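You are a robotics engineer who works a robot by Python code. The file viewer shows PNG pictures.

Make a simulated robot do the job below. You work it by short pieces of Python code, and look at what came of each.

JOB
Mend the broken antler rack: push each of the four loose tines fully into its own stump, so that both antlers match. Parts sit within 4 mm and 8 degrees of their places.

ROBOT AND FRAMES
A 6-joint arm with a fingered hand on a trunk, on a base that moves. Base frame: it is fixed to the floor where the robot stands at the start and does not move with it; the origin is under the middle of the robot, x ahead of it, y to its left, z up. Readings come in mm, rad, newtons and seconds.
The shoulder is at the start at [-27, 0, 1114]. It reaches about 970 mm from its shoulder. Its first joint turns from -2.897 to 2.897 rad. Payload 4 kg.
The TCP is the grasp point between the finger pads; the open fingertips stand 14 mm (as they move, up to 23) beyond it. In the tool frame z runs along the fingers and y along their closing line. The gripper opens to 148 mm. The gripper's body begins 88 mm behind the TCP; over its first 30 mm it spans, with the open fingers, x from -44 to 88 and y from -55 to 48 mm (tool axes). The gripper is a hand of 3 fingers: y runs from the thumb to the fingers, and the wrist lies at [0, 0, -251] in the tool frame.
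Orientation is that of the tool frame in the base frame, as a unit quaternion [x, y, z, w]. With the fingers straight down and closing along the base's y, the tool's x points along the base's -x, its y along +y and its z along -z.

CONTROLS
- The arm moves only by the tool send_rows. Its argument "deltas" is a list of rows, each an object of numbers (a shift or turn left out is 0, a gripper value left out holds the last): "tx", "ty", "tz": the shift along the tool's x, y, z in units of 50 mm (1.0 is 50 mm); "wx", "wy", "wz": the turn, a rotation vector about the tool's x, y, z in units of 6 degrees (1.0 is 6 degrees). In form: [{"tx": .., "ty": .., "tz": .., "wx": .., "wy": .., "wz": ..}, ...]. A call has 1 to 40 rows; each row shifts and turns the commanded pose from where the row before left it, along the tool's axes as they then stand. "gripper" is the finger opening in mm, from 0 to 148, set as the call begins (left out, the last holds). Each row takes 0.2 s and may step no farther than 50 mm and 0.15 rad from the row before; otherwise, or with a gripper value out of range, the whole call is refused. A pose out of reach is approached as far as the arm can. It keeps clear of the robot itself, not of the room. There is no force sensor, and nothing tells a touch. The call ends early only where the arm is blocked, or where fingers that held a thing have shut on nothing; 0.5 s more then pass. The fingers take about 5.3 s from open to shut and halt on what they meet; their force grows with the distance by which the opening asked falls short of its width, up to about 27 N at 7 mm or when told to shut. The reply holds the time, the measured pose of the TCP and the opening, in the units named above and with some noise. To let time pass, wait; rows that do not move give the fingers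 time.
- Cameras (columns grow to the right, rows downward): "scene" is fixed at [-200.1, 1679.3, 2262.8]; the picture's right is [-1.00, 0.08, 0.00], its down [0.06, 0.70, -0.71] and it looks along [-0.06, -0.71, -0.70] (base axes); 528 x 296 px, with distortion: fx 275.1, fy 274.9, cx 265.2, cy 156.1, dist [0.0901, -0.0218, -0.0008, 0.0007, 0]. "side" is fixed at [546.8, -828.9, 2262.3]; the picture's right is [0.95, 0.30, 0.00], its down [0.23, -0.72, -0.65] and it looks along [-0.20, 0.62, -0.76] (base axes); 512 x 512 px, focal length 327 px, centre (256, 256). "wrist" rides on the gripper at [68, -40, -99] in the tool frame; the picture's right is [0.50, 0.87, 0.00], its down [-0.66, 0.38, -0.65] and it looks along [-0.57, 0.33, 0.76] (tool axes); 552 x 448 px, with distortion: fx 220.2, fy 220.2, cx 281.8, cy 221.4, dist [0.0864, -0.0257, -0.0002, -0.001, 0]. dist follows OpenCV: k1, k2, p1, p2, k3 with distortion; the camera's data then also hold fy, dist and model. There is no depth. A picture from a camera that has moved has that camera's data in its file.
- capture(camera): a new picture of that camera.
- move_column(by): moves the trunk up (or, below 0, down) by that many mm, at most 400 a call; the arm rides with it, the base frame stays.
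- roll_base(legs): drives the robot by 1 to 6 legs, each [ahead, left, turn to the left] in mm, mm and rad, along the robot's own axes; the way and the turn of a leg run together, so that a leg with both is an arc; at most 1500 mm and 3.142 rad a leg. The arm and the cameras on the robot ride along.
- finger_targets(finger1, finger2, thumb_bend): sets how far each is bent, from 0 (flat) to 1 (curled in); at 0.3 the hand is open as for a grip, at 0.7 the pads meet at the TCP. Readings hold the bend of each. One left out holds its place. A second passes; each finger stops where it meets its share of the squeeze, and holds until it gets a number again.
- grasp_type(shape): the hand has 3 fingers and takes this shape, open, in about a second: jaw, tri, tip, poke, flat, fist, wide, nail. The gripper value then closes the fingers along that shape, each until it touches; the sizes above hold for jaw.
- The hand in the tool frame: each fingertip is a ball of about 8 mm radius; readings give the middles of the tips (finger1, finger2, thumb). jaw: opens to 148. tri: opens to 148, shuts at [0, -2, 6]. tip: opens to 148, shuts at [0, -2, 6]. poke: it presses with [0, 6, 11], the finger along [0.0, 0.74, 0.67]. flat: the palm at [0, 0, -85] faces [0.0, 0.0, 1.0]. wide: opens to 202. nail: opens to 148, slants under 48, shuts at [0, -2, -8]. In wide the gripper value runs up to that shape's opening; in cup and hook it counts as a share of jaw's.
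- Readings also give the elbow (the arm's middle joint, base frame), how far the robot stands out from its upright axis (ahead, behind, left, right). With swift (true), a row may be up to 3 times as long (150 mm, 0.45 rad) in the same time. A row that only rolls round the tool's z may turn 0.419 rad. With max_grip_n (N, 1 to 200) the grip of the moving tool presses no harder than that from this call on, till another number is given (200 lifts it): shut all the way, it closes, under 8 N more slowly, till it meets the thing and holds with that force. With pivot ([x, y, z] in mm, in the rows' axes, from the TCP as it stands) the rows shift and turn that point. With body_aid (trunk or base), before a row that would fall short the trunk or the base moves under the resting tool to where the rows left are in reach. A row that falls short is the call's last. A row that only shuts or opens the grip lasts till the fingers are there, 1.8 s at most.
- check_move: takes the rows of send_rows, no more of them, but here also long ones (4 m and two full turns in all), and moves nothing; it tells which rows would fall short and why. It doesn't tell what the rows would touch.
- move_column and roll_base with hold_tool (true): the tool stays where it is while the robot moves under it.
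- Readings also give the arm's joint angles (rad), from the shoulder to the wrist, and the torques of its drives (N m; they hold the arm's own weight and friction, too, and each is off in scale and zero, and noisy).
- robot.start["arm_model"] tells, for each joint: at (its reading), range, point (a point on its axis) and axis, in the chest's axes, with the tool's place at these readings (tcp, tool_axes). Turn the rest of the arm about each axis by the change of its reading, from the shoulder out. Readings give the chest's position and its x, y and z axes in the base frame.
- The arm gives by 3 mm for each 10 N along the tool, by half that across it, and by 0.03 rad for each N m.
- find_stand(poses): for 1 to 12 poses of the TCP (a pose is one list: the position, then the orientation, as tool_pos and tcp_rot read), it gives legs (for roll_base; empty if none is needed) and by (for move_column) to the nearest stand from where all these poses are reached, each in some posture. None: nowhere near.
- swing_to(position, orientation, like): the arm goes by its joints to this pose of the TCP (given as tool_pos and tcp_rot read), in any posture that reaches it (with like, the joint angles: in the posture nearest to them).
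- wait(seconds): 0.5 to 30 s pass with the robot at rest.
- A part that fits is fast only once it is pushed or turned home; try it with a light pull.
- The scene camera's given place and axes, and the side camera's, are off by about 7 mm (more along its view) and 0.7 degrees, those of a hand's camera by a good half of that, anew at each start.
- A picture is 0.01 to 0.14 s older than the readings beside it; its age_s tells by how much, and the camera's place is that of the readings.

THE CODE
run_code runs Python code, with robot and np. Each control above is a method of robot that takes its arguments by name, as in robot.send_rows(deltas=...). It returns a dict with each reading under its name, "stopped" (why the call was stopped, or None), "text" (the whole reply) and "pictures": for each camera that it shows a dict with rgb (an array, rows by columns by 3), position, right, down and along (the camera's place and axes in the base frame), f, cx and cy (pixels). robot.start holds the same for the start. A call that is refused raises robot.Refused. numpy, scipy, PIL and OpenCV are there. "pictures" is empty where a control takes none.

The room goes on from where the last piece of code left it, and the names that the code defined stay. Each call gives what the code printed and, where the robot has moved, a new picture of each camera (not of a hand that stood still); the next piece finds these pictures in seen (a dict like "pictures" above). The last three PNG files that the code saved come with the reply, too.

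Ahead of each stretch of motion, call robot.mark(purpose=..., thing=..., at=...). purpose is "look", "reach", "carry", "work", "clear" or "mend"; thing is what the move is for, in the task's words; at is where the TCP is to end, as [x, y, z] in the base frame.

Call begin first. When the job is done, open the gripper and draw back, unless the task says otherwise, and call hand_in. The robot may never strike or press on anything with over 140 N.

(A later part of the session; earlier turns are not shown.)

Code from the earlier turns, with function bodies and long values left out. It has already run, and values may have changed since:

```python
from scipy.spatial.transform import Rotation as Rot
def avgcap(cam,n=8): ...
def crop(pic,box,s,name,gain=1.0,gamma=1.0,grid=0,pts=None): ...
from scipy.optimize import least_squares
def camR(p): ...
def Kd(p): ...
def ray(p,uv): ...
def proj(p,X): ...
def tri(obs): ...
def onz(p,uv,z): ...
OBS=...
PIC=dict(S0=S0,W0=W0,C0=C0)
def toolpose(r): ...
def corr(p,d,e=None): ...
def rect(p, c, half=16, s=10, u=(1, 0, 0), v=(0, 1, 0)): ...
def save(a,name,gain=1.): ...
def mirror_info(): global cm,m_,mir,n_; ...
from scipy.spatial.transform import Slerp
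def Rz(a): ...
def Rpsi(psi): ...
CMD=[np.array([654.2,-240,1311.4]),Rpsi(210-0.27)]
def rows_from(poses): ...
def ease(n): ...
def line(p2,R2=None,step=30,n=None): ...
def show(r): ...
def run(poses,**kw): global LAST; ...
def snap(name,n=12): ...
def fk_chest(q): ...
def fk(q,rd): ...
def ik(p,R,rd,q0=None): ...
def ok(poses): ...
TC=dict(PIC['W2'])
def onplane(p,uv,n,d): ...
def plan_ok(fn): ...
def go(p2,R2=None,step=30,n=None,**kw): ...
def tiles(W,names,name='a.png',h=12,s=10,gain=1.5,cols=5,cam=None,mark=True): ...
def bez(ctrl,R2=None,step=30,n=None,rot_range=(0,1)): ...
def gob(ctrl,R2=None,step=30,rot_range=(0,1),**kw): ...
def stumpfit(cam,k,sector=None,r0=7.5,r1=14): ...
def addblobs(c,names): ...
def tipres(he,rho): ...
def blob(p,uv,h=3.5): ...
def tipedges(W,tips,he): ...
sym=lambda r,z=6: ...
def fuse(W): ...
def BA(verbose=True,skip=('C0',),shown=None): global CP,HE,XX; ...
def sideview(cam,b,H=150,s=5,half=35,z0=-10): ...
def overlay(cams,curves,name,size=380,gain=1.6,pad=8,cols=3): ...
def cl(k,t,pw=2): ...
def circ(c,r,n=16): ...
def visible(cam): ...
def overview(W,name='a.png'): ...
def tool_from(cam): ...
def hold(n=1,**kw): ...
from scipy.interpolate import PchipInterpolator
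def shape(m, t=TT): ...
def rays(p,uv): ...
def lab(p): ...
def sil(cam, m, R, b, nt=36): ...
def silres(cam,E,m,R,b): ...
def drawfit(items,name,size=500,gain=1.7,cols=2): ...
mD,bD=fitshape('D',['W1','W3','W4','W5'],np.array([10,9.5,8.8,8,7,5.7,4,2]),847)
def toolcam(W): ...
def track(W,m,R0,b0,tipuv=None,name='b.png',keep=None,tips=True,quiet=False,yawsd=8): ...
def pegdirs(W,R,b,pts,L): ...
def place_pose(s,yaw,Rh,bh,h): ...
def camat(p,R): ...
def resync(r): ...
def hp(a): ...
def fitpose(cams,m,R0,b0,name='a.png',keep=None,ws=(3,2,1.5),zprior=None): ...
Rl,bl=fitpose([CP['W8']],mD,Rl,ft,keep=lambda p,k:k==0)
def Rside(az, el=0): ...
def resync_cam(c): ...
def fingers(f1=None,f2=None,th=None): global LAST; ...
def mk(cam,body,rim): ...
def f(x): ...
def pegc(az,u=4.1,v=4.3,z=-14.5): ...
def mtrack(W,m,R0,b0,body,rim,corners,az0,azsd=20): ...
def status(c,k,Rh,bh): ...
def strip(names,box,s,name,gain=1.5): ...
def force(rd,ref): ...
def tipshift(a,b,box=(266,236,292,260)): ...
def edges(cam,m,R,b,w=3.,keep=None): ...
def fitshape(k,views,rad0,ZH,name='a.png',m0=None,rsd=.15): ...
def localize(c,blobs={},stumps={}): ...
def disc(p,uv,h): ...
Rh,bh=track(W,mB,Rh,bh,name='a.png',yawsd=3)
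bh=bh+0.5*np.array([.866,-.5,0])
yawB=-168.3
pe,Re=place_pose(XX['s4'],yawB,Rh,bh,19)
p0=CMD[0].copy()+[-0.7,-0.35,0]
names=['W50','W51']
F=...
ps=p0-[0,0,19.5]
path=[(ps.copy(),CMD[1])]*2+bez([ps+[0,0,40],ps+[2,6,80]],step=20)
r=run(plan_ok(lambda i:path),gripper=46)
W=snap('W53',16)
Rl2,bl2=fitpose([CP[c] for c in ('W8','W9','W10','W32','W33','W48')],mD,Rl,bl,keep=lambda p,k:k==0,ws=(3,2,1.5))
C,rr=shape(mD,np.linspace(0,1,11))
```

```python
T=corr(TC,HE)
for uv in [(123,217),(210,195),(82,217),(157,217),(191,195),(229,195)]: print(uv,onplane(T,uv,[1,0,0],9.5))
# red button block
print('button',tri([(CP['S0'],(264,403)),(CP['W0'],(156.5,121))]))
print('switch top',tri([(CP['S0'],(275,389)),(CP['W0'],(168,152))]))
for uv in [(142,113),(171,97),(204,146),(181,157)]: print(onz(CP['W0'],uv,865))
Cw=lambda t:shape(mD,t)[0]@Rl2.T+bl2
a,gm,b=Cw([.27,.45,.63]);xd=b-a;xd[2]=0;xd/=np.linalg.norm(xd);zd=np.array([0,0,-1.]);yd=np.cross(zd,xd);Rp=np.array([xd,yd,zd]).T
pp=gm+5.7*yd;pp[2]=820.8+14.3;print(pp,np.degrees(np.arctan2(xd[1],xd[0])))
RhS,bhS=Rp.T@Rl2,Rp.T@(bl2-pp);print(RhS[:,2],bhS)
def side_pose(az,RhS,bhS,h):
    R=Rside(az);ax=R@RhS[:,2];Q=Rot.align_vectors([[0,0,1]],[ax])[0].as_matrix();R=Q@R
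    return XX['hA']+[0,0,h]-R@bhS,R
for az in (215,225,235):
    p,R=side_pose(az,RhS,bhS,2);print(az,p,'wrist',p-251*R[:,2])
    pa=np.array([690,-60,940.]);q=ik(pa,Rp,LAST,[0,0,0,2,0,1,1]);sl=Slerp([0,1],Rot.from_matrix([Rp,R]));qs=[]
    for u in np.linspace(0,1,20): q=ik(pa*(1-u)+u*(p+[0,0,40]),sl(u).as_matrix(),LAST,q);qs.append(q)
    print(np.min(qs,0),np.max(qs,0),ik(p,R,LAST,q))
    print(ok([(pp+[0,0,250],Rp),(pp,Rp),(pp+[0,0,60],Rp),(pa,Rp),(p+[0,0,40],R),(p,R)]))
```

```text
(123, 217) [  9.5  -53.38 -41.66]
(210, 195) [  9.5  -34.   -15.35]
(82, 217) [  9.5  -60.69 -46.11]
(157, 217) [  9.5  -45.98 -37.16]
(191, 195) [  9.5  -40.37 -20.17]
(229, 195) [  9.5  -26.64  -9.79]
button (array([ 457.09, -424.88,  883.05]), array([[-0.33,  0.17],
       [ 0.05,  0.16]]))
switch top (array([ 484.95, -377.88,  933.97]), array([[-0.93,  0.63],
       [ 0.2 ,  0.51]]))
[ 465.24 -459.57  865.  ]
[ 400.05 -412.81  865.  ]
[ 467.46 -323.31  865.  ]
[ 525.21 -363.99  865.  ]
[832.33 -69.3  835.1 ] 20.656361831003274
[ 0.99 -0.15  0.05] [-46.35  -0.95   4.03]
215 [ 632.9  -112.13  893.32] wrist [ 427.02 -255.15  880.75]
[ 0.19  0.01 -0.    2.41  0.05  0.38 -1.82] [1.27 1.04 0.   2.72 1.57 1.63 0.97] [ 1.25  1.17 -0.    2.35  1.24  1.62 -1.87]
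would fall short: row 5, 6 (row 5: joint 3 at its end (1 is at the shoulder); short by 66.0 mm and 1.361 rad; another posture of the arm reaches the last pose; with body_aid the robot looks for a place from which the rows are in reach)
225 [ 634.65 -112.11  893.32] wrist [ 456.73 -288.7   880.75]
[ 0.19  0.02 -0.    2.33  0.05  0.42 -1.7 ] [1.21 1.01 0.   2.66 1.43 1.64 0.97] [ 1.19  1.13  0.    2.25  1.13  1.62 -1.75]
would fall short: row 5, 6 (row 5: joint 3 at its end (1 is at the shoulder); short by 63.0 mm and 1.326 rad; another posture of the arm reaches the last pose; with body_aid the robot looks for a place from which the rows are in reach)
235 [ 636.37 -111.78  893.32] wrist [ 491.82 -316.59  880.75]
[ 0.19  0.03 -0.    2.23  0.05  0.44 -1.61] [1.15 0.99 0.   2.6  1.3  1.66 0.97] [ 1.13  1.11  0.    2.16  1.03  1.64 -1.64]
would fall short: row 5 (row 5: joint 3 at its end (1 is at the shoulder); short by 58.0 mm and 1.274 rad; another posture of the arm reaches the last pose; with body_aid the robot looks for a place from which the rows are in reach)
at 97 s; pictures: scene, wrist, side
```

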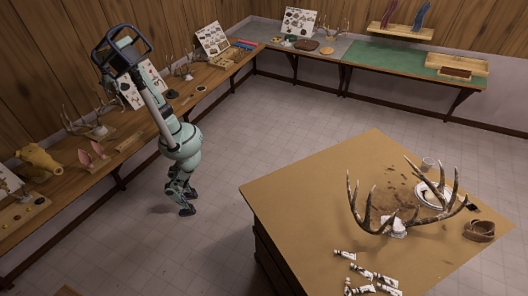

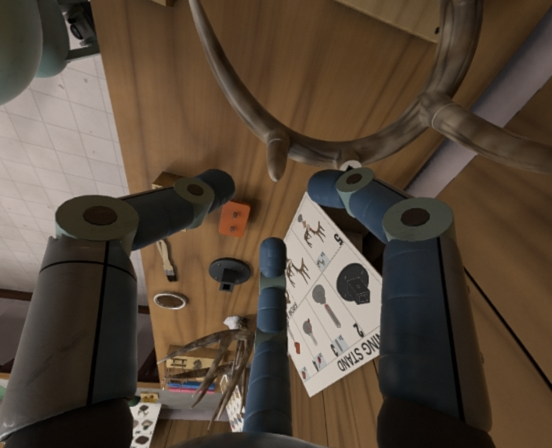

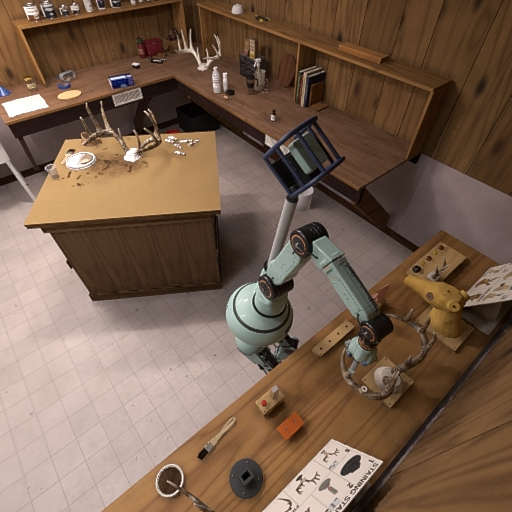

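```python
def side_pose(az,RhS,bhS,h,hole='hC'):
    R=Rside(az);ax=R@RhS[:,2];Q=Rot.align_vectors([[0,0,1]],[ax])[0].as_matrix();R=Q@R
    return XX[hole]+[0,0,h]-R@bhS,R
def turn_path(p0,R0,p1,R1,pmid,az,n=40):
    x0=np.degrees(np.arctan2(R0[1,0],R0[0,0]));tot=(az+180-x0)%360
    tilt=Rot.from_matrix((Rz(tot)@R0).T@R1).as_rotvec()
    u=np.linspace(0,1,600);sm=lambda v:(lambda w:w*w*(3-2*w))(np.clip(v,0,1))
    Rs=[Rz(tot*np.interp(v,[0,.6,.8,.9,1],[0,.72,.92,.98,1]))@R0@Rot.from_rotvec(tilt*np.interp(v,[0,.45,.6,.8,1],[0,0,.1,.45,1])).as_matrix() for v in u]
    Ps=[p0+(pmid-p0)*sm(v/.4)+(p1-pmid)*sm((v-.55)/.45) for v in u]
    d=np.r_[0,np.cumsum([Rot.from_matrix(Rs[i].T@Rs[i+1]).magnitude() for i in range(len(u)-1)])]
    idx=[int(np.argmin(abs(d-s*d[-1]))) for s in ease(n)]
    return [(Ps[i],Rs[i]) for i in idx]
obst=np.array([XX['e1'],XX['e2'],[875,58,1008],[900,63,1005],XX['t4'],[705,-180,1010],[828,163,1012],[815,160,950],[810,155,900],[748,-252,1100]])
HANDPTS=np.array([[0,0,0,15],[0,0,-45,65],[0,0,-110,55],[0,0,-180,50],[0,0,-251,65],[70,-41,-105,25],[60,12,5,8],[-62,2,4,8]])
def clear(path):
    return [int(min(np.linalg.norm(obst-(p+R@h[:3]),axis=1).min()-h[3]-8 for h in HANDPTS)) for p,R in path]
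for az in (95,105,115):
    p,R=side_pose(az,RhS,bhS,45)
    path=turn_path(pp+[-10,0,45],Rp,p,R,np.array([735,-10,975.]),az,42)
    q=ik(*path[0],LAST,[0,0,0,2,0,1,1]);qs=[]
    for P_,R_ in path: q=ik(P_,R_,LAST,q);qs.append(q)
    print(az,np.min(qs,0),np.max(qs,0),np.abs(np.diff(qs,axis=0)).max(0),'wrist',p-251*R[:,2]);print(clear(path))
    print(ok([(pp+[0,0,250],Rp),(pp+[-10,0,45],Rp)]+path[1::2]+[side_pose(az,RhS,bhS,4)]))
path=bez([[770,-205,1180],[812,-72,1160],[815,-72,1020],pp+[0,0,55]],Rp,step=30);print(clear(path),ok(path))
```

```text
95 [-0.68  0.06 -0.    2.01 -0.98  0.55 -1.94] [0.15 0.94 0.   2.26 0.04 1.71 0.98] [0.06 0.1  0.   0.03 0.09 0.1  0.13] wrist [669.54 254.24 923.73]
[26, 19, 10, 2, 2, 12, 26, 44, 41, 39, 39, 40, 42, 44, 47, 49, 50, 50, 50, 50, 49, 48, 46, 45, 44, 43, 42, 41, 42, 43, 45, 49, 57, 63, 60, 62, 71, 73, 74, 76, 76, 75]
every row is in reach
105 [-0.74  0.06 -0.    2.01 -1.09  0.55 -2.01] [0.15 0.93 0.   2.29 0.04 1.67 0.98] [0.07 0.1  0.   0.04 0.1  0.1  0.14] wrist [625.62 245.29 923.73]
[26, 20, 9, 3, 3, 12, 28, 44, 41, 39, 39, 40, 42, 44, 46, 49, 50, 50, 50, 50, 49, 48, 46, 45, 44, 44, 43, 42, 43, 45, 49, 54, 60, 67, 74, 82, 89, 92, 93, 96, 95, 95]
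every row is in reach
115 [-0.79  0.06 -0.    2.01 -1.22  0.55 -2.09] [0.15 0.94 0.   2.4  0.04 1.64 0.98] [0.07 0.12 0.   0.05 0.12 0.11 0.14] wrist [583.93 228.84 923.73]
[26, 19, 9, 3, 4, 14, 30, 44, 41, 39, 39, 40, 41, 44, 46, 48, 50, 50, 50, 50, 49, 48, 46, 45, 44, 44, 43, 43, 44, 47, 51, 57, 63, 71, 79, 87, 95, 103, 109, 110, 110, 109]
every row is in reach
[8, 18, 33, 43, 53, 67, 83, 65, 52, 46, 52, 45, 35, 26, 28, 31] every row is in reach
at 97 s; pictures: scene, wrist, side
```

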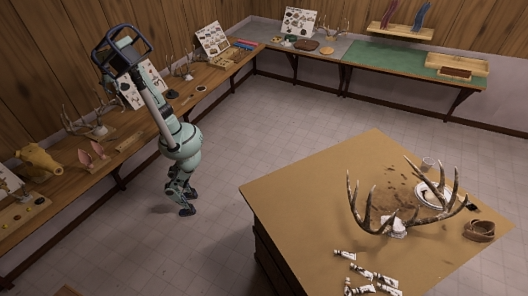

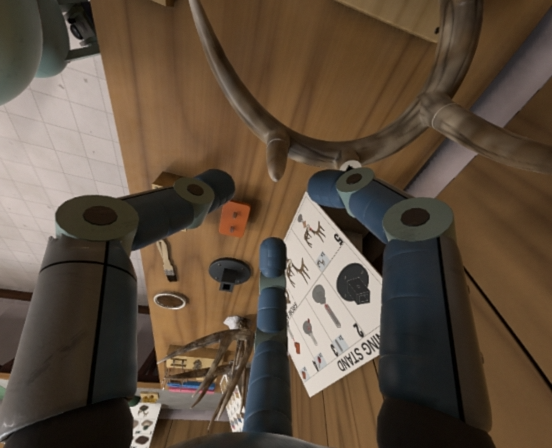

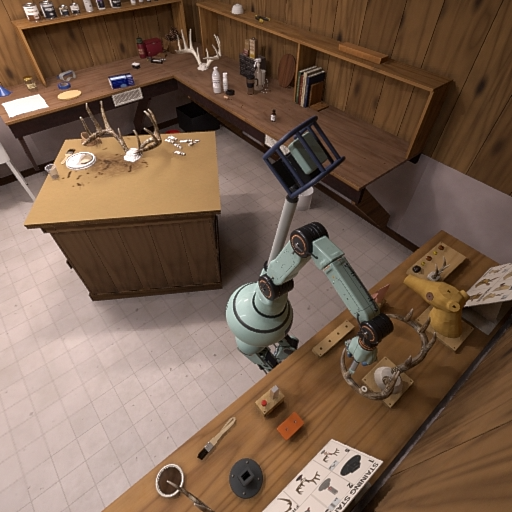

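```python
robot.mark(purpose="mend",thing="fallen loose tine",at=pp.tolist())
r=gob([[760,-230,1185],[812,-72,1170],[812,-75,1020],pp+[0,0,45]],Rp,step=30)
W=snap('W54',16);fuse(W)
overview(W);tiles(W,list(XX),'b.png',h=20,s=6)
drawfit([(corr(W,HE),(np.zeros((1,2)),),mD,Rl2,bl2)],'c.png',size=900)
```

```text
stopped None t 100.3 pos [831.9 -67.4 879.6] err [-0.43  1.9  -0.5 ] roterr [-0.27  0.18  0.44] open 46.7
 tips [[27.4, 15.8, 6.3], [-26.4, 14.6, 5.2], [-0.2, -31.2, 5.6]] bend [0.58, 0.58, 0.57]
 q [0.14, 0.461, 0.0, 1.976, 0.031, 0.565, 1.031] tau [0.32, -17.97, 0.16, -4.28, 0.06, -0.33, -0.04] chest [346.2, -1.2, 1117.9]
at 100 s; pictures: scene, wrist, side, a.png, b.png, c.png
```

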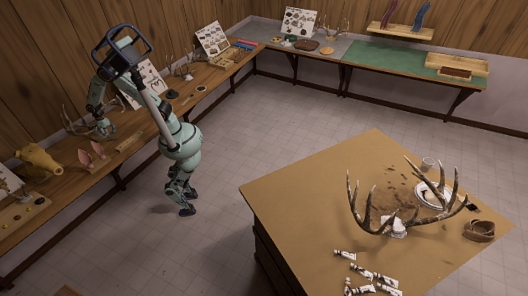

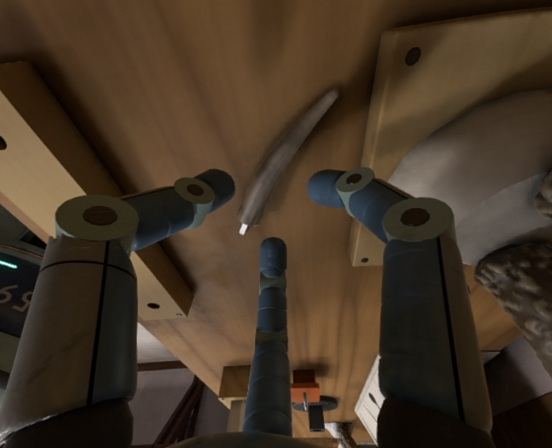

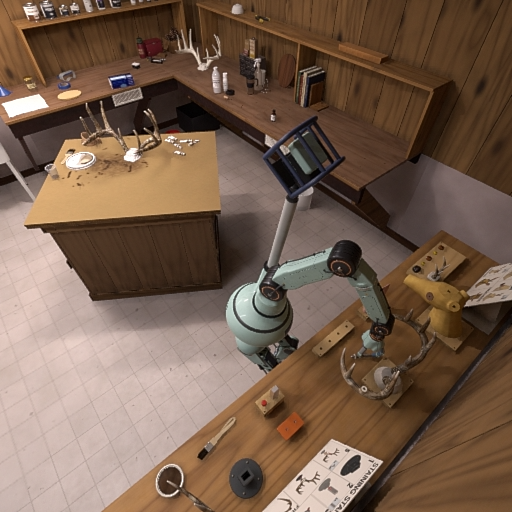

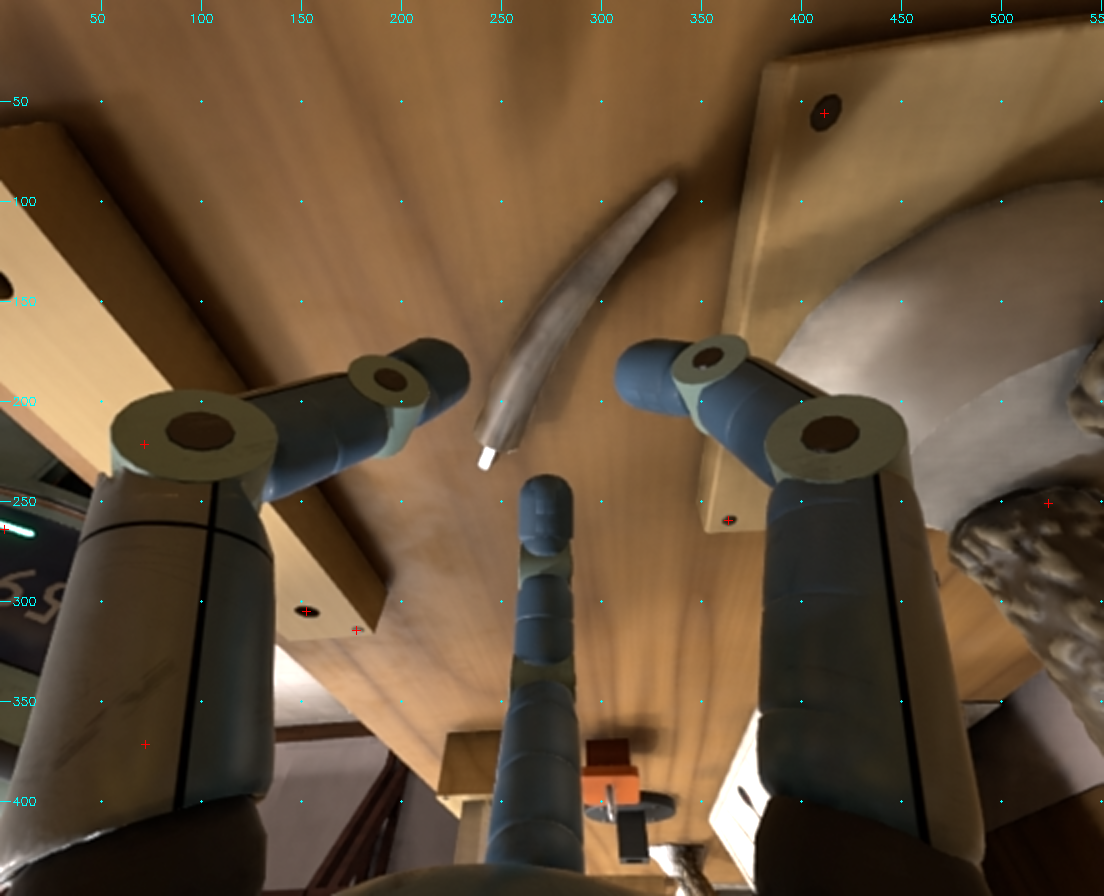

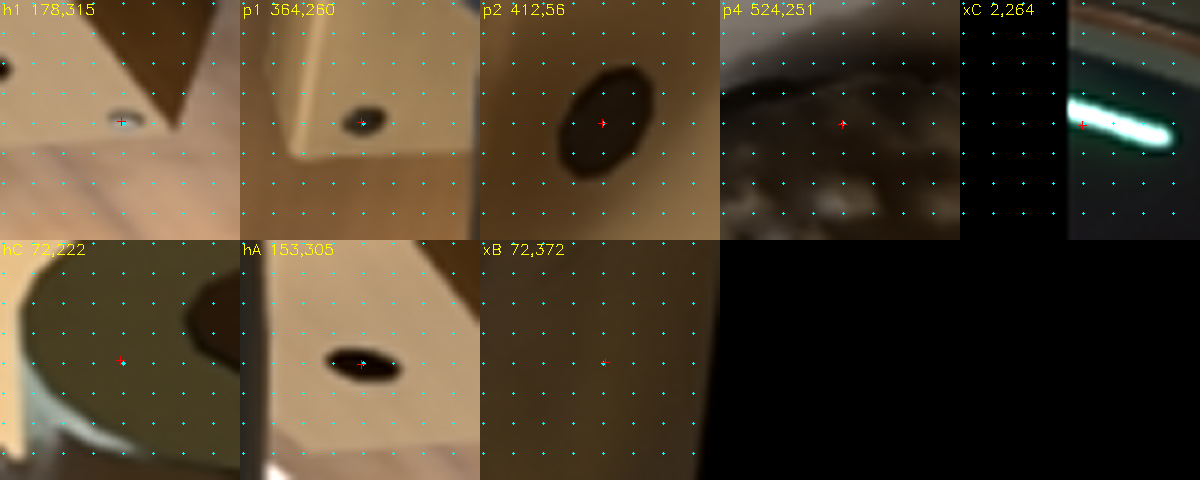

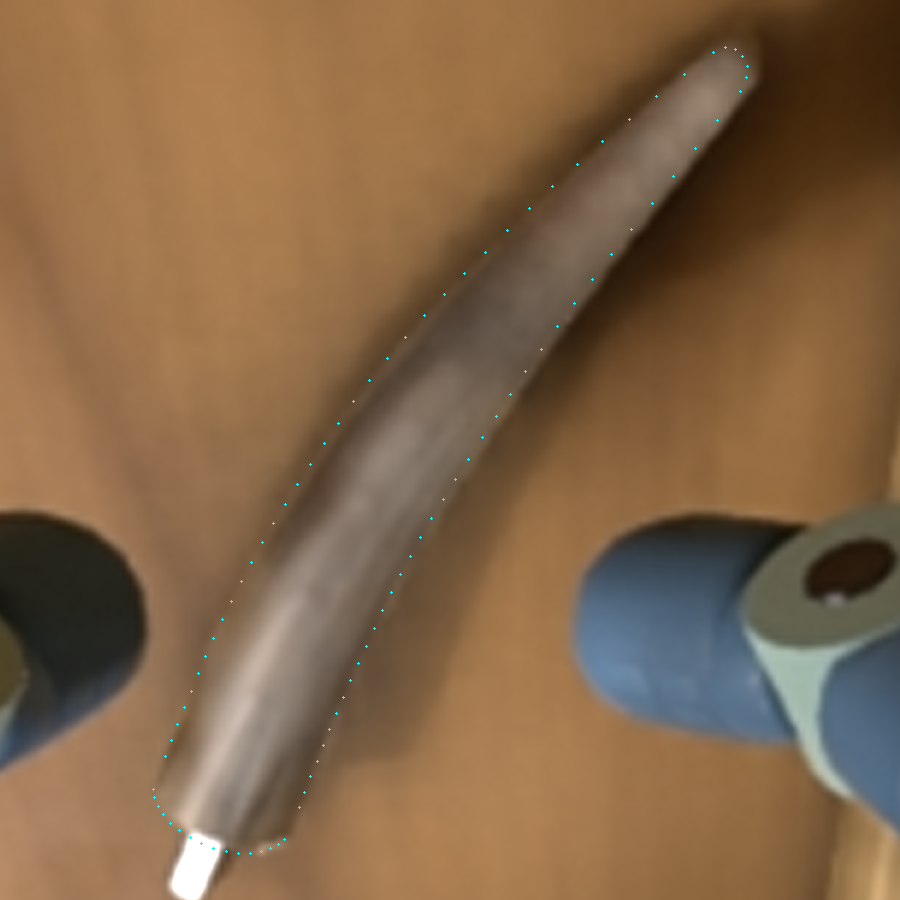

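```python
def localize_m(c,o):
    f=lambda e:np.r_[e/np.array([.6,.6,.5,.0013,.0013,.0013]),np.concatenate([(proj(corr(PIC[c],HE,e),XX[k])[0]-uv)/.2 for k,uv in o.items()])]
    s=least_squares(f,np.zeros(6));CP[c]=corr(PIC[c],HE,s.x);print(s.x[:3],s.fun[6:]);return CP[c]
cam=localize_m('W54',dict(p1=(364.1,259.6),p2=(412.4,55.9),hA=(152.9,305.3),h1=(178.3,314.3)))
Rl3,bl3=fitpose([CP[c] for c in ('W8','W9','W33','W48','W54')],mD,Rl2,bl2,keep=lambda p,k:k==0,ws=(2,1.5))
Cw=lambda t:shape(mD,t)[0]@Rl3.T+bl3
a,gm,b=Cw([.27,.45,.63]);print(a,gm,b)
pp=gm+5.7*yd;pp[2]=834.8
resync_cam('W54')
r=run(plan_ok(lambda i:[(pp+[0,0,z],Rp) for z in (33,20,10,4,1,0)]))
W=snap('W55',12);fuse(W);print(force(r,PIC['W54']['read']))
cam=localize('W55',dict(p1=4.5))
pt,Rt=tool_from(cam);RhS,bhS=Rt.T@Rl3,Rt.T@(bl3-pt);print(pt-pp,(Cw([.27,.45,.63])-pt)@Rt)
drawfit([(cam,(np.zeros((1,2)),),mD,Rl3,bl3)],'c.png',size=900)
```

```text
[-0.2   0.18  0.1 ] [-0.2   0.3  -0.02 -0.13  1.06 -1.13 -1.03  1.22]
[ 0.07  0.25 -0.18  3.78  1.11 -0.51] [0.18 0.17 0.28 2.1  0.72 0.19]
[813.36 -71.36 829.85] [830.53 -63.94 828.97] [848.65 -58.26 827.79]
cmd err [-1.15  2.11 -1.34] [-0.24  0.14  0.48]
stopped None t 101.9 pos [832.  -71.5 834.4] err [-0.54 -2.23 -0.4 ] roterr [ 0.34  0.06 -0.26] open 46.7
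 tips [[27.4, 15.8, 6.3], [-26.4, 14.6, 5.2], [-0.2, -31.2, 5.6]] bend [0.58, 0.58, 0.57]
 q [0.15, 0.56, 0.0, 1.965, 0.059, 0.476, 1.011] tau [0.46, -18.71, -0.17, -3.92, -0.07, -0.33, -0.03] chest [346.2, -1.2, 1117.9]
[ 1.16  0.14 -2.14]
blob moved [379.25 303.88] [382.13 304.04]
[-1.46  0.6  -0.31] [-0.46  0.03]
[-1.37 -1.14  0.06] [[-17.05  -5.24   5.02]
 [  1.63  -6.26   5.93]
 [ 20.6   -5.3    7.13]]
at 102 s; pictures: scene, wrist, side, a.png, c.png
```

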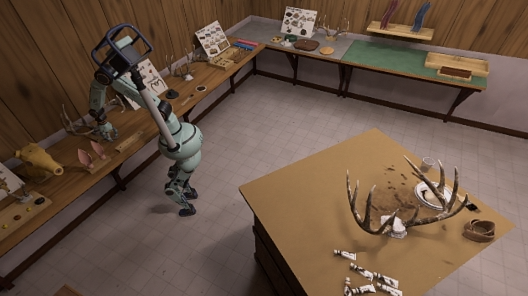

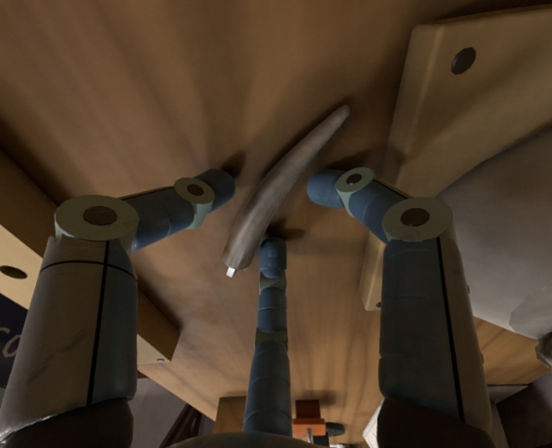

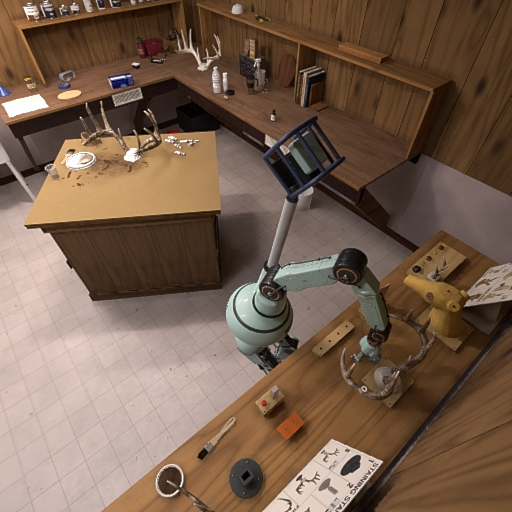

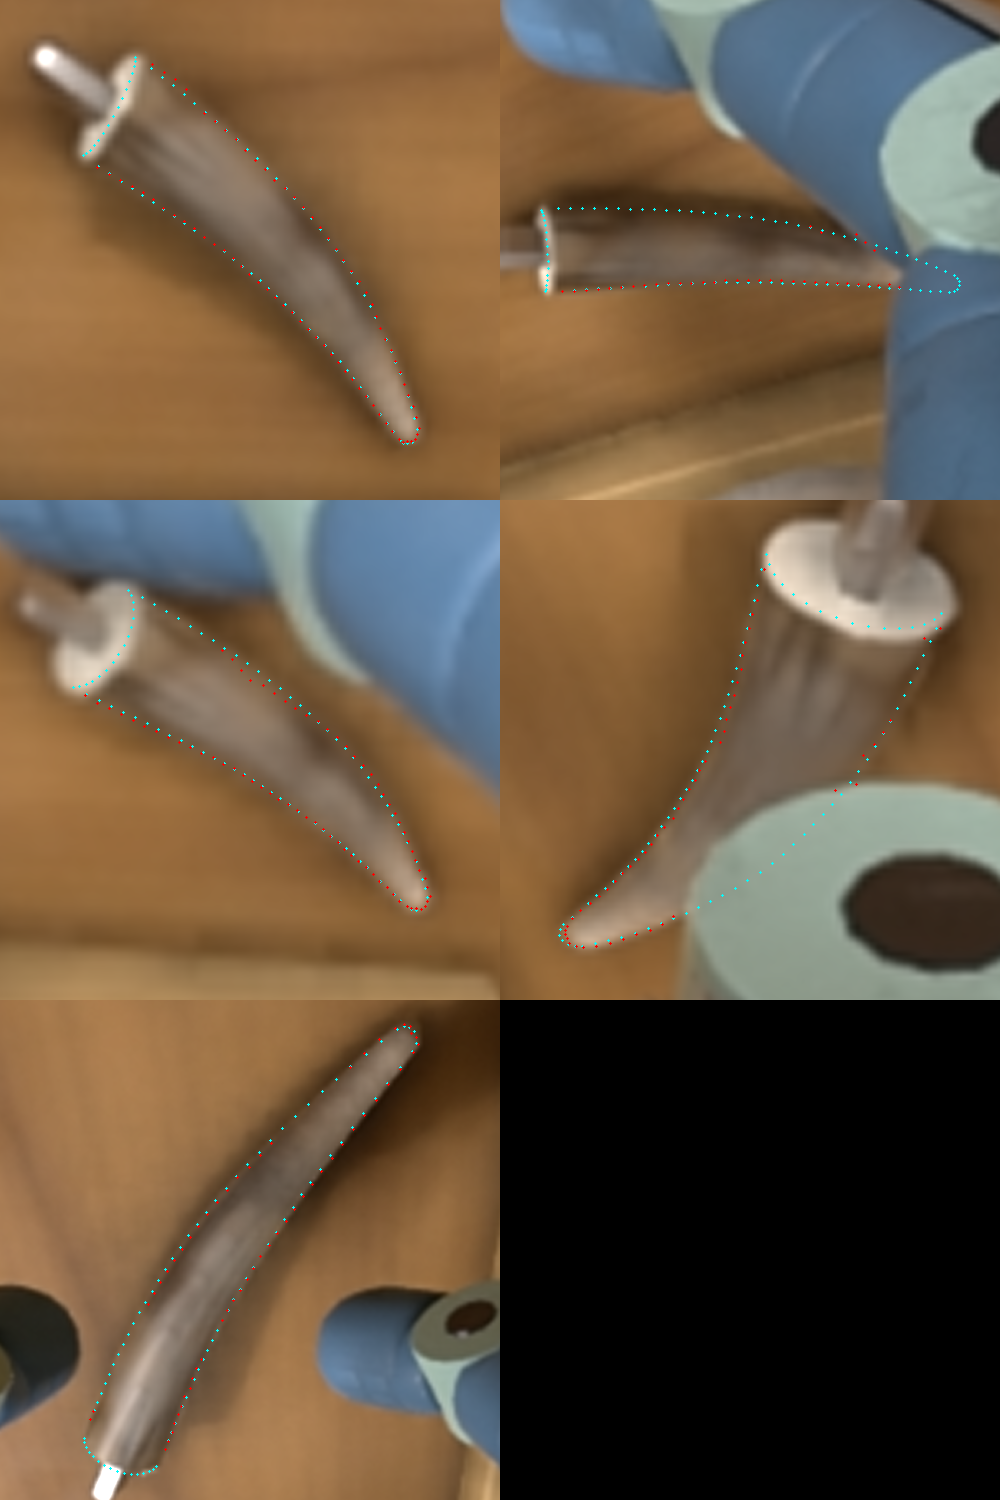

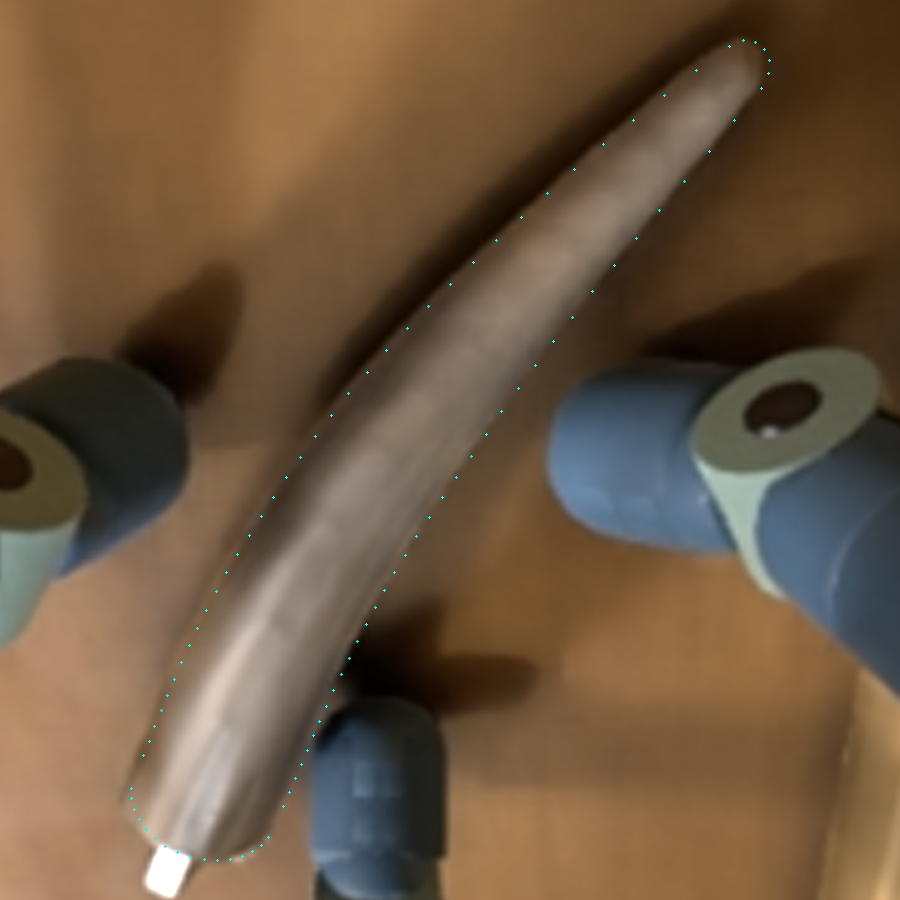

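```python
def track2(W,m,R0,b0,name='a.png',ws=(5,3,2,2)):
    T=toolcam(W);ft=np.array(W['read']['fingertips']);C,rr=shape(m);g=R0@C[108]+b0
    def pose(x):
        Q=Rot.from_rotvec(np.radians(x[3:6])).as_matrix();return Q@R0,g+Q@(b0-g)+x[:3]
    def fing(x):
        R,b=pose(x);return (np.linalg.norm((C@R.T+b)[None]-ft[:,None],axis=2)-rr).min(1)
    def kp(p,k):
        o,v=ray(T,p);return all(np.linalg.norm(np.cross(f-o,v))>9.6 for f in ft[[0,2]])
    x=np.zeros(6)
    for w in ws:
        E=edges(T,m,*pose(x),w,kp)
        s=least_squares(lambda x:np.r_[silres(T,E,m,*pose(x))/.3,x/np.array([3,3,3,12,5,5]),(fing(x)-fing(x).mean())/1.0],x,loss='soft_l1');x=s.x
    R,b=pose(x);Ct=C@R.T+b
    print('change',x,'sd',np.sqrt(np.diag(np.linalg.inv(s.jac.T@s.jac))),'fing',fing(x),'\n foot',b,'axis',R[:,2],'rel',[Ct[np.linalg.norm(Ct-f,axis=1).argmin()]-f for f in ft])
    if name: drawfit([(T,E,m,R,b)],name,size=800)
    return R,b
r=hold(1,gripper=21)
W=snap('W56',12);fuse(W);print(force(r,PIC['W55']['read']))
RhS1,bhS1=track2(W,mD,RhS,bhS)
```

```text
stopped None t 103.0 pos [832.  -71.5 834.3] err [-0.54 -2.23 -0.5 ] roterr [ 0.34  0.06 -0.26] open 24.7
 tips [[5.0, 9.7, 1.1], [-5.8, 8.8, -0.4], [0.4, -18.3, 4.1]] bend [0.71, 0.71, 0.63]
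 q [0.15, 0.56, 0.0, 1.967, 0.059, 0.476, 1.011] tau [0.53, -18.89, -0.04, -4.1, -0.06, -0.14, -0.04] chest [346.3, -1.2, 1117.9]
[ 0.06  0.1  -0.51]
change [-2.64  0.55 -3.3  35.    1.98  1.92] sd [0.66 0.5  1.54 1.38 1.93 1.44] fing [7.79 6.53 4.81] 
 foot [-47.52  -2.58   4.8 ] axis [ 0.99 -0.1  -0.08] rel [array([  0.33, -15.29,   1.74]), array([ -0.26, -14.49,   2.99]), array([ 0.1 , 12.6 , -1.43])]
at 103 s; pictures: scene, wrist, side, a.png
```

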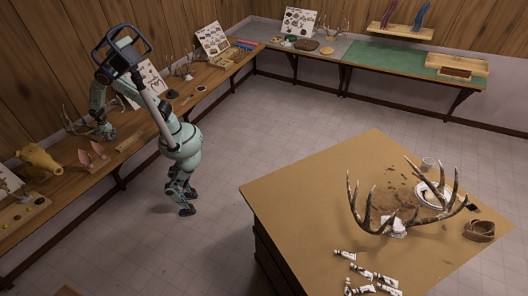

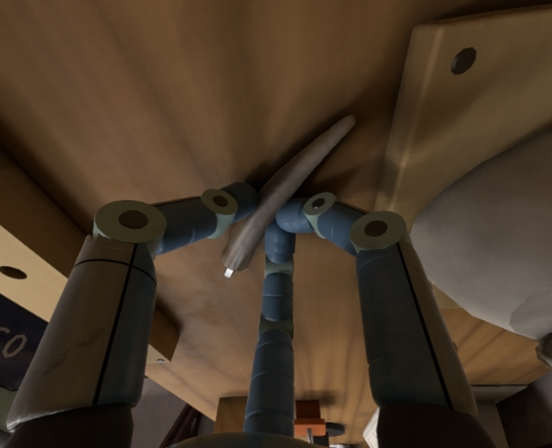

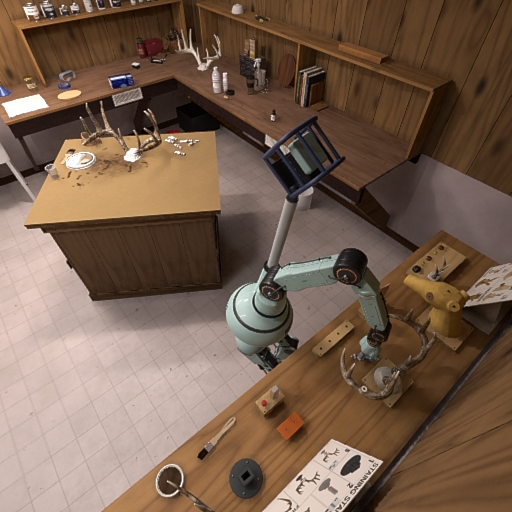

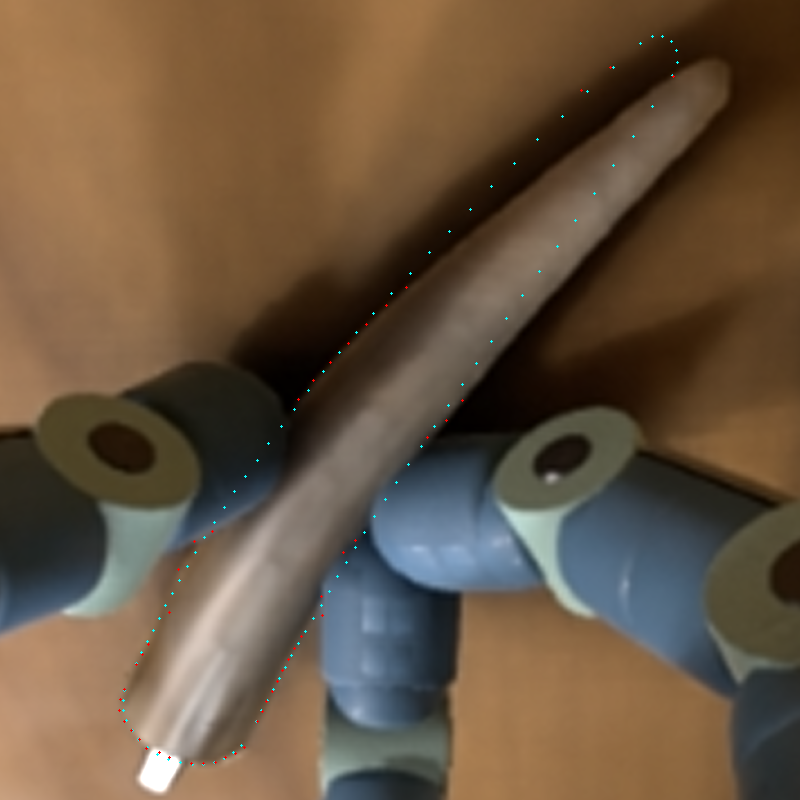

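```python
def track2(W,m,R0,b0,name='a.png',ws=(3,2,2),tip=None,peg=None):
    T=toolcam(W);ft=np.array(W['read']['fingertips']);C,rr=shape(m);g=R0@C[108]+b0
    def pose(x):
        Q=Rot.from_rotvec(np.radians(x[3:6])).as_matrix();return Q@R0,g+Q@(b0-g)+x[:3]
    def fing(x):
        R,b=pose(x);return (np.linalg.norm((C@R.T+b)[None]-ft[:,None],axis=2)-rr).min(1)
    def kp(p,k):
        o,v=ray(T,p);return all(np.linalg.norm(np.cross(f-o,v))>9.6 for f in ft[[0,2]])
    def pri(x):
        R,b=pose(x);o=[x/np.array([2,3,3,8,5,5]),(fing(x)-fing(x).mean())/1.0]
        if tip is not None:o.append((proj(T,R@C[-1]+b)[0]-tip)/.7)
        if peg is not None:o.append((proj(T,b-15.5*R[:,2])[0]-peg)/1.5)
        return np.concatenate(o)
    x=least_squares(pri,np.zeros(6)).x
    for w in ws:
        E=edges(T,m,*pose(x),w,kp)
        s=least_squares(lambda x:np.r_[silres(T,E,m,*pose(x))/.5,pri(x)],x,loss='soft_l1');x=s.x
    R,b=pose(x);Ct=C@R.T+b
    print('change',x,'sd',np.sqrt(np.diag(np.linalg.inv(s.jac.T@s.jac))),'fing',fing(x),'\n foot',b,'axis',R[:,2],'rel',[Ct[np.linalg.norm(Ct-f,axis=1).argmin()]-f for f in ft])
    if name: drawfit([(T,E,m,R,b)],name,size=800,gain=2.2)
    return R,b
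LUM=0.25
RhS1,bhS1=track2(W,mD,RhS,bhS,tip=(351,119.8))
robot.mark(purpose="mend",thing="fallen loose tine",at=side_pose(105,RhS1,bhS1,45)[0].tolist())
p0=CMD[0].copy()
r=run([(p0+[0,0,z],CMD[1]) for z in (3,8,15,22)])
W=snap('W57',12);fuse(W)
strip(['W56','W57'],(205,95,375,290),3,'b.png',2)
```

```text
change [-0.63 -0.13 -4.12  3.7   3.6   1.87] sd [0.23 0.35 0.99 2.01 1.23 0.54] fing [8.26 7.03 4.1 ] 
 foot [-45.54  -3.1    3.  ] axis [ 0.99 -0.12 -0.03] rel [array([  1.02, -15.89,   0.7 ]), array([  0.  , -15.25,   2.3 ]), array([-0.08, 11.89, -2.27])]
stopped None t 104.3 pos [831.4 -71.4 857.1] err [-1.14 -2.13  0.3 ] roterr [ 0.34  0.06 -0.26] open 22.8
 tips [[6.1, 8.7, 1.8], [-6.5, 9.3, 1.5], [0.3, -19.2, 4.9]] bend [0.71, 0.71, 0.63]
 q [0.15, 0.51, 0.0, 1.97, 0.054, 0.52, 1.014] tau [0.56, -18.68, -0.34, -4.38, -0.06, -0.13, -0.05] chest [346.3, -1.2, 1117.9]
at 104 s; pictures: scene, wrist, side, a.png, b.png
```

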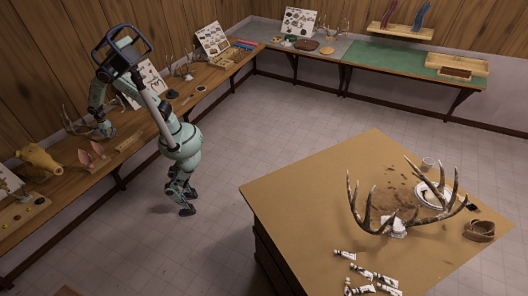

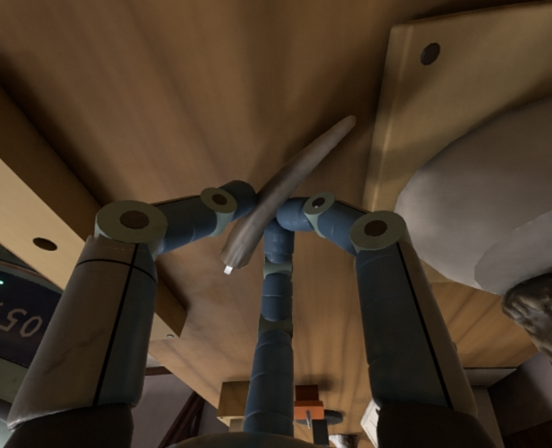

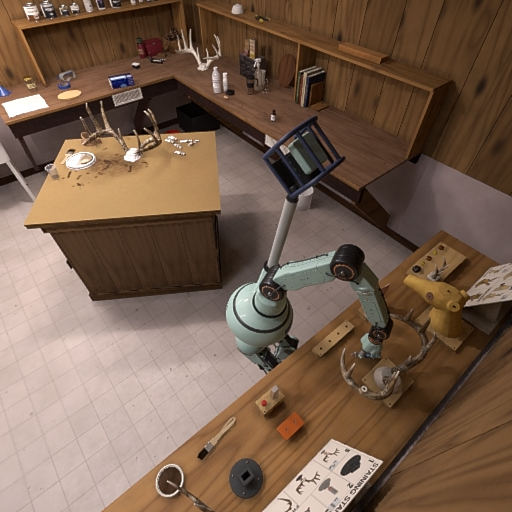

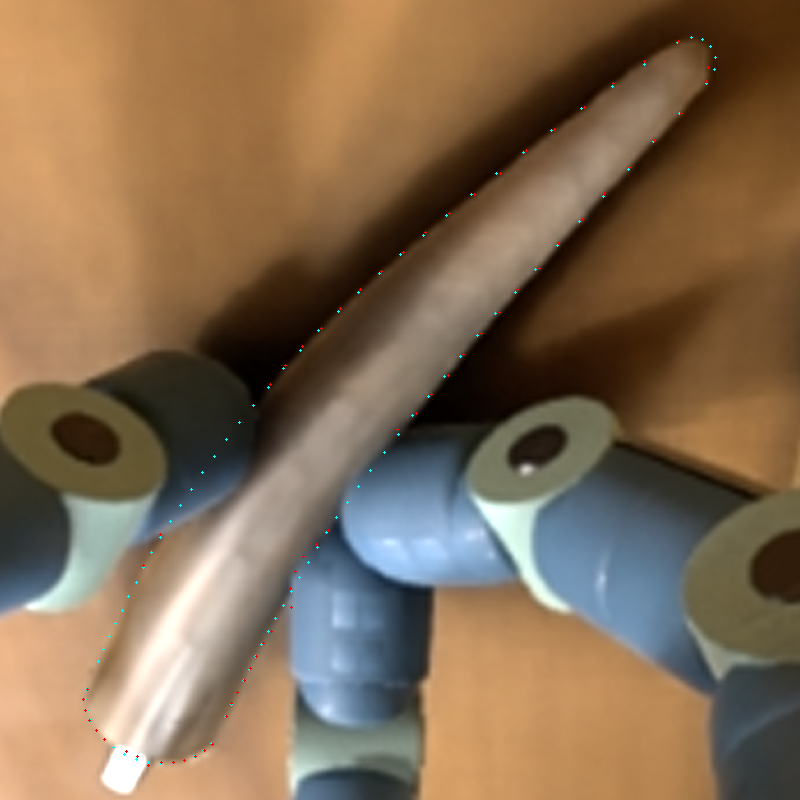

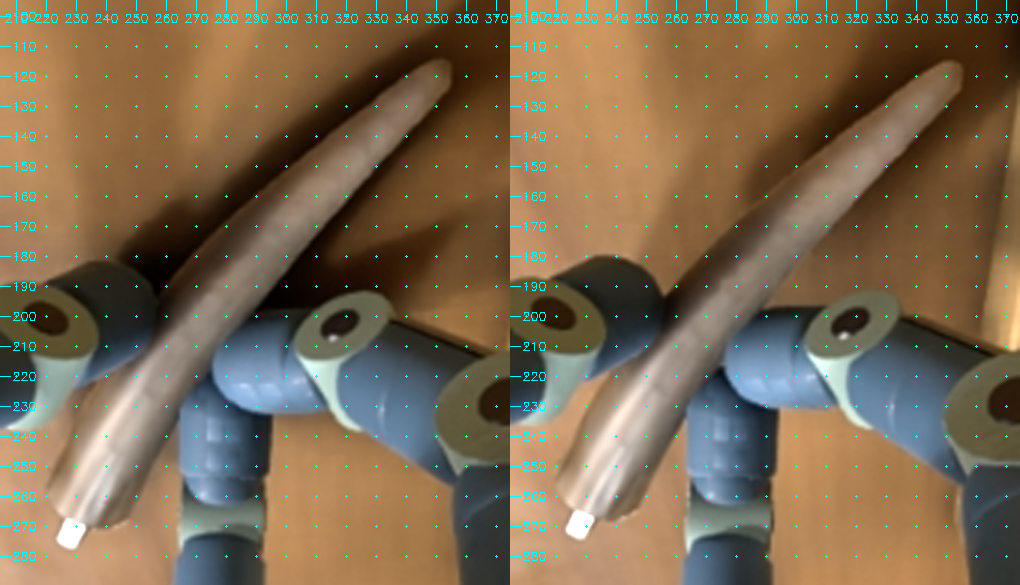

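```python
RhS1,bhS1=track2(W,mD,RhS1,bhS1,tip=(351.3,120.3))
def turn_path2(p1,R1,az,n=40):
    p0,R0=CMD
    x0=np.degrees(np.arctan2(R0[1,0],R0[0,0]));tot=(az+180-x0)%360
    tilt=Rot.from_matrix((Rz(tot)@R0).T@R1).as_rotvec()
    u=np.linspace(0,1,1500)
    fy=PchipInterpolator([0,.6,.8,1],[0,.72,.92,1]);ft=PchipInterpolator([0,.42,.6,.8,1],[0,0,.12,.48,1])
    fp=PchipInterpolator([0,.18,.35,.55,.8,1],[p0,[800,-55,864],[745,-22,900],[712,-3,945],[703,0,952],p1])
    Rs=Rot.from_matrix([Rz(tot*fy(v))@R0@Rot.from_rotvec(tilt*ft(v)).as_matrix() for v in u])
    d=np.r_[0,np.cumsum((Rs[:-1].inv()*Rs[1:]).magnitude())];print('rad/row',d[-1]/(n-2))
    idx=[int(np.argmin(abs(d-s*d[-1]))) for s in ease(n)]
    return [(fp(u[i]),Rs[i].as_matrix()) for i in idx]
AZ=103
pe,Re=side_pose(AZ,RhS1,bhS1,42)
path=turn_path2(pe,Re,AZ)
print(clear(path));print([int(min((p+R@h[:3])[2]-h[3] for h in HANDPTS)) for p,R in path]);print(ok(path),pe,pe-251*Re[:,2])
```

```text
change [-0.33  1.2   4.01  4.69 -2.33  2.16] sd [0.33 0.37 0.99 2.26 1.45 0.66] fing [6.5  6.98 5.96] 
 foot [-45.97  -3.69   5.31] axis [ 1.   -0.08 -0.  ] rel [array([  1.33, -13.35,   4.32]), array([  0.39, -14.81,   4.12]), array([-0.74, 13.93,  0.89])]
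rad/row 0.1389115544226161
[43, 37, 29, 24, 24, 29, 37, 49, 51, 50, 49, 49, 50, 53, 55, 58, 62, 64, 65, 65, 66, 66, 65, 64, 64, 63, 62, 61, 61, 62, 65, 67, 71, 76, 82, 85, 87, 90, 92, 91]
[836, 836, 837, 838, 838, 840, 841, 842, 844, 847, 852, 857, 864, 870, 877, 882, 889, 897, 904, 911, 917, 922, 924, 924, 923, 921, 919, 916, 913, 909, 905, 901, 896, 890, 884, 878, 872, 867, 864, 863]
every row is in reach [690.52   2.29 933.41] [634.05 246.85 933.67]
at 104 s; pictures: scene, wrist, side, a.png
```

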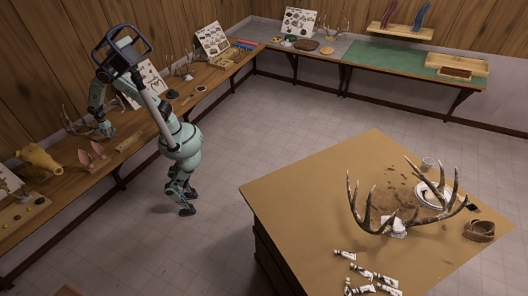

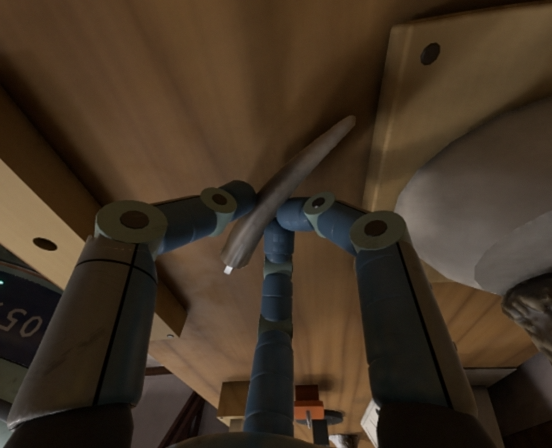

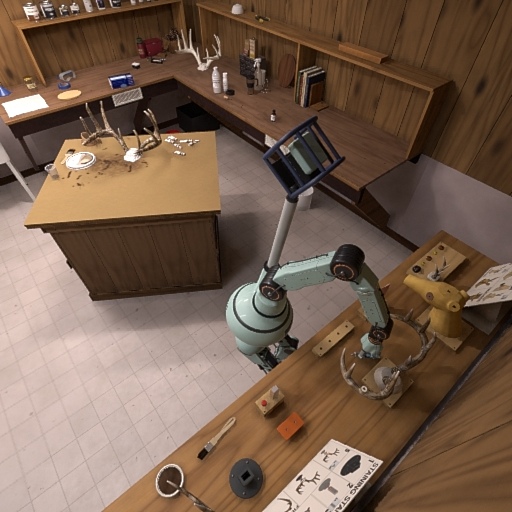

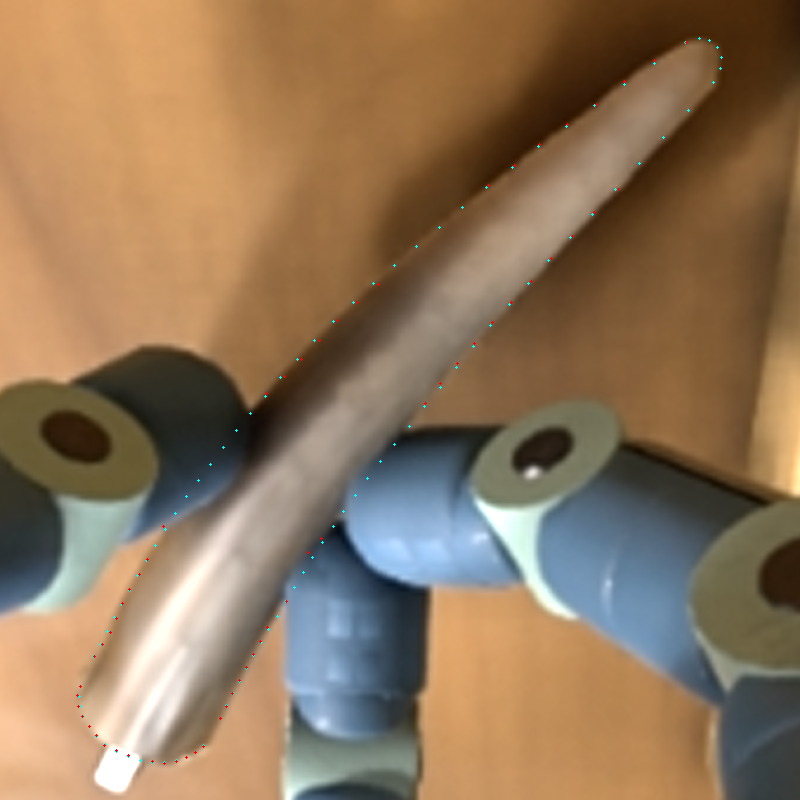

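```python
robot.mark(purpose="mend",thing="fallen loose tine",at=pe.tolist())
r=run(path)
W=snap('W58',20);fuse(W)
overview(W,'b.png');tiles(W,list(XX),'c.png',h=20,s=6)
drawfit([(toolcam(W),(np.zeros((1,2)),),mD,RhS1,bhS1)],'a.png',size=800)
```

```text
stopped None t 112.7 pos [692.1   2.2 932.7] err [ 1.58 -0.09 -0.71] roterr [0.05 0.11 0.05] open 19.9
 tips [[16.1, 9.2, 6.0], [-16.1, 10.0, 5.9], [0.0, -17.3, 6.2]] bend [0.64, 0.64, 0.65]
 q [-0.724, 0.908, 0.0, 2.183, -1.08, 1.625, -1.4] tau [-1.17, -18.7, 0.11, 0.48, 0.05, 0.93, 0.01] chest [346.3, -1.1, 1117.9]
at 113 s; pictures: scene, wrist, side, b.png, c.png, a.png
```

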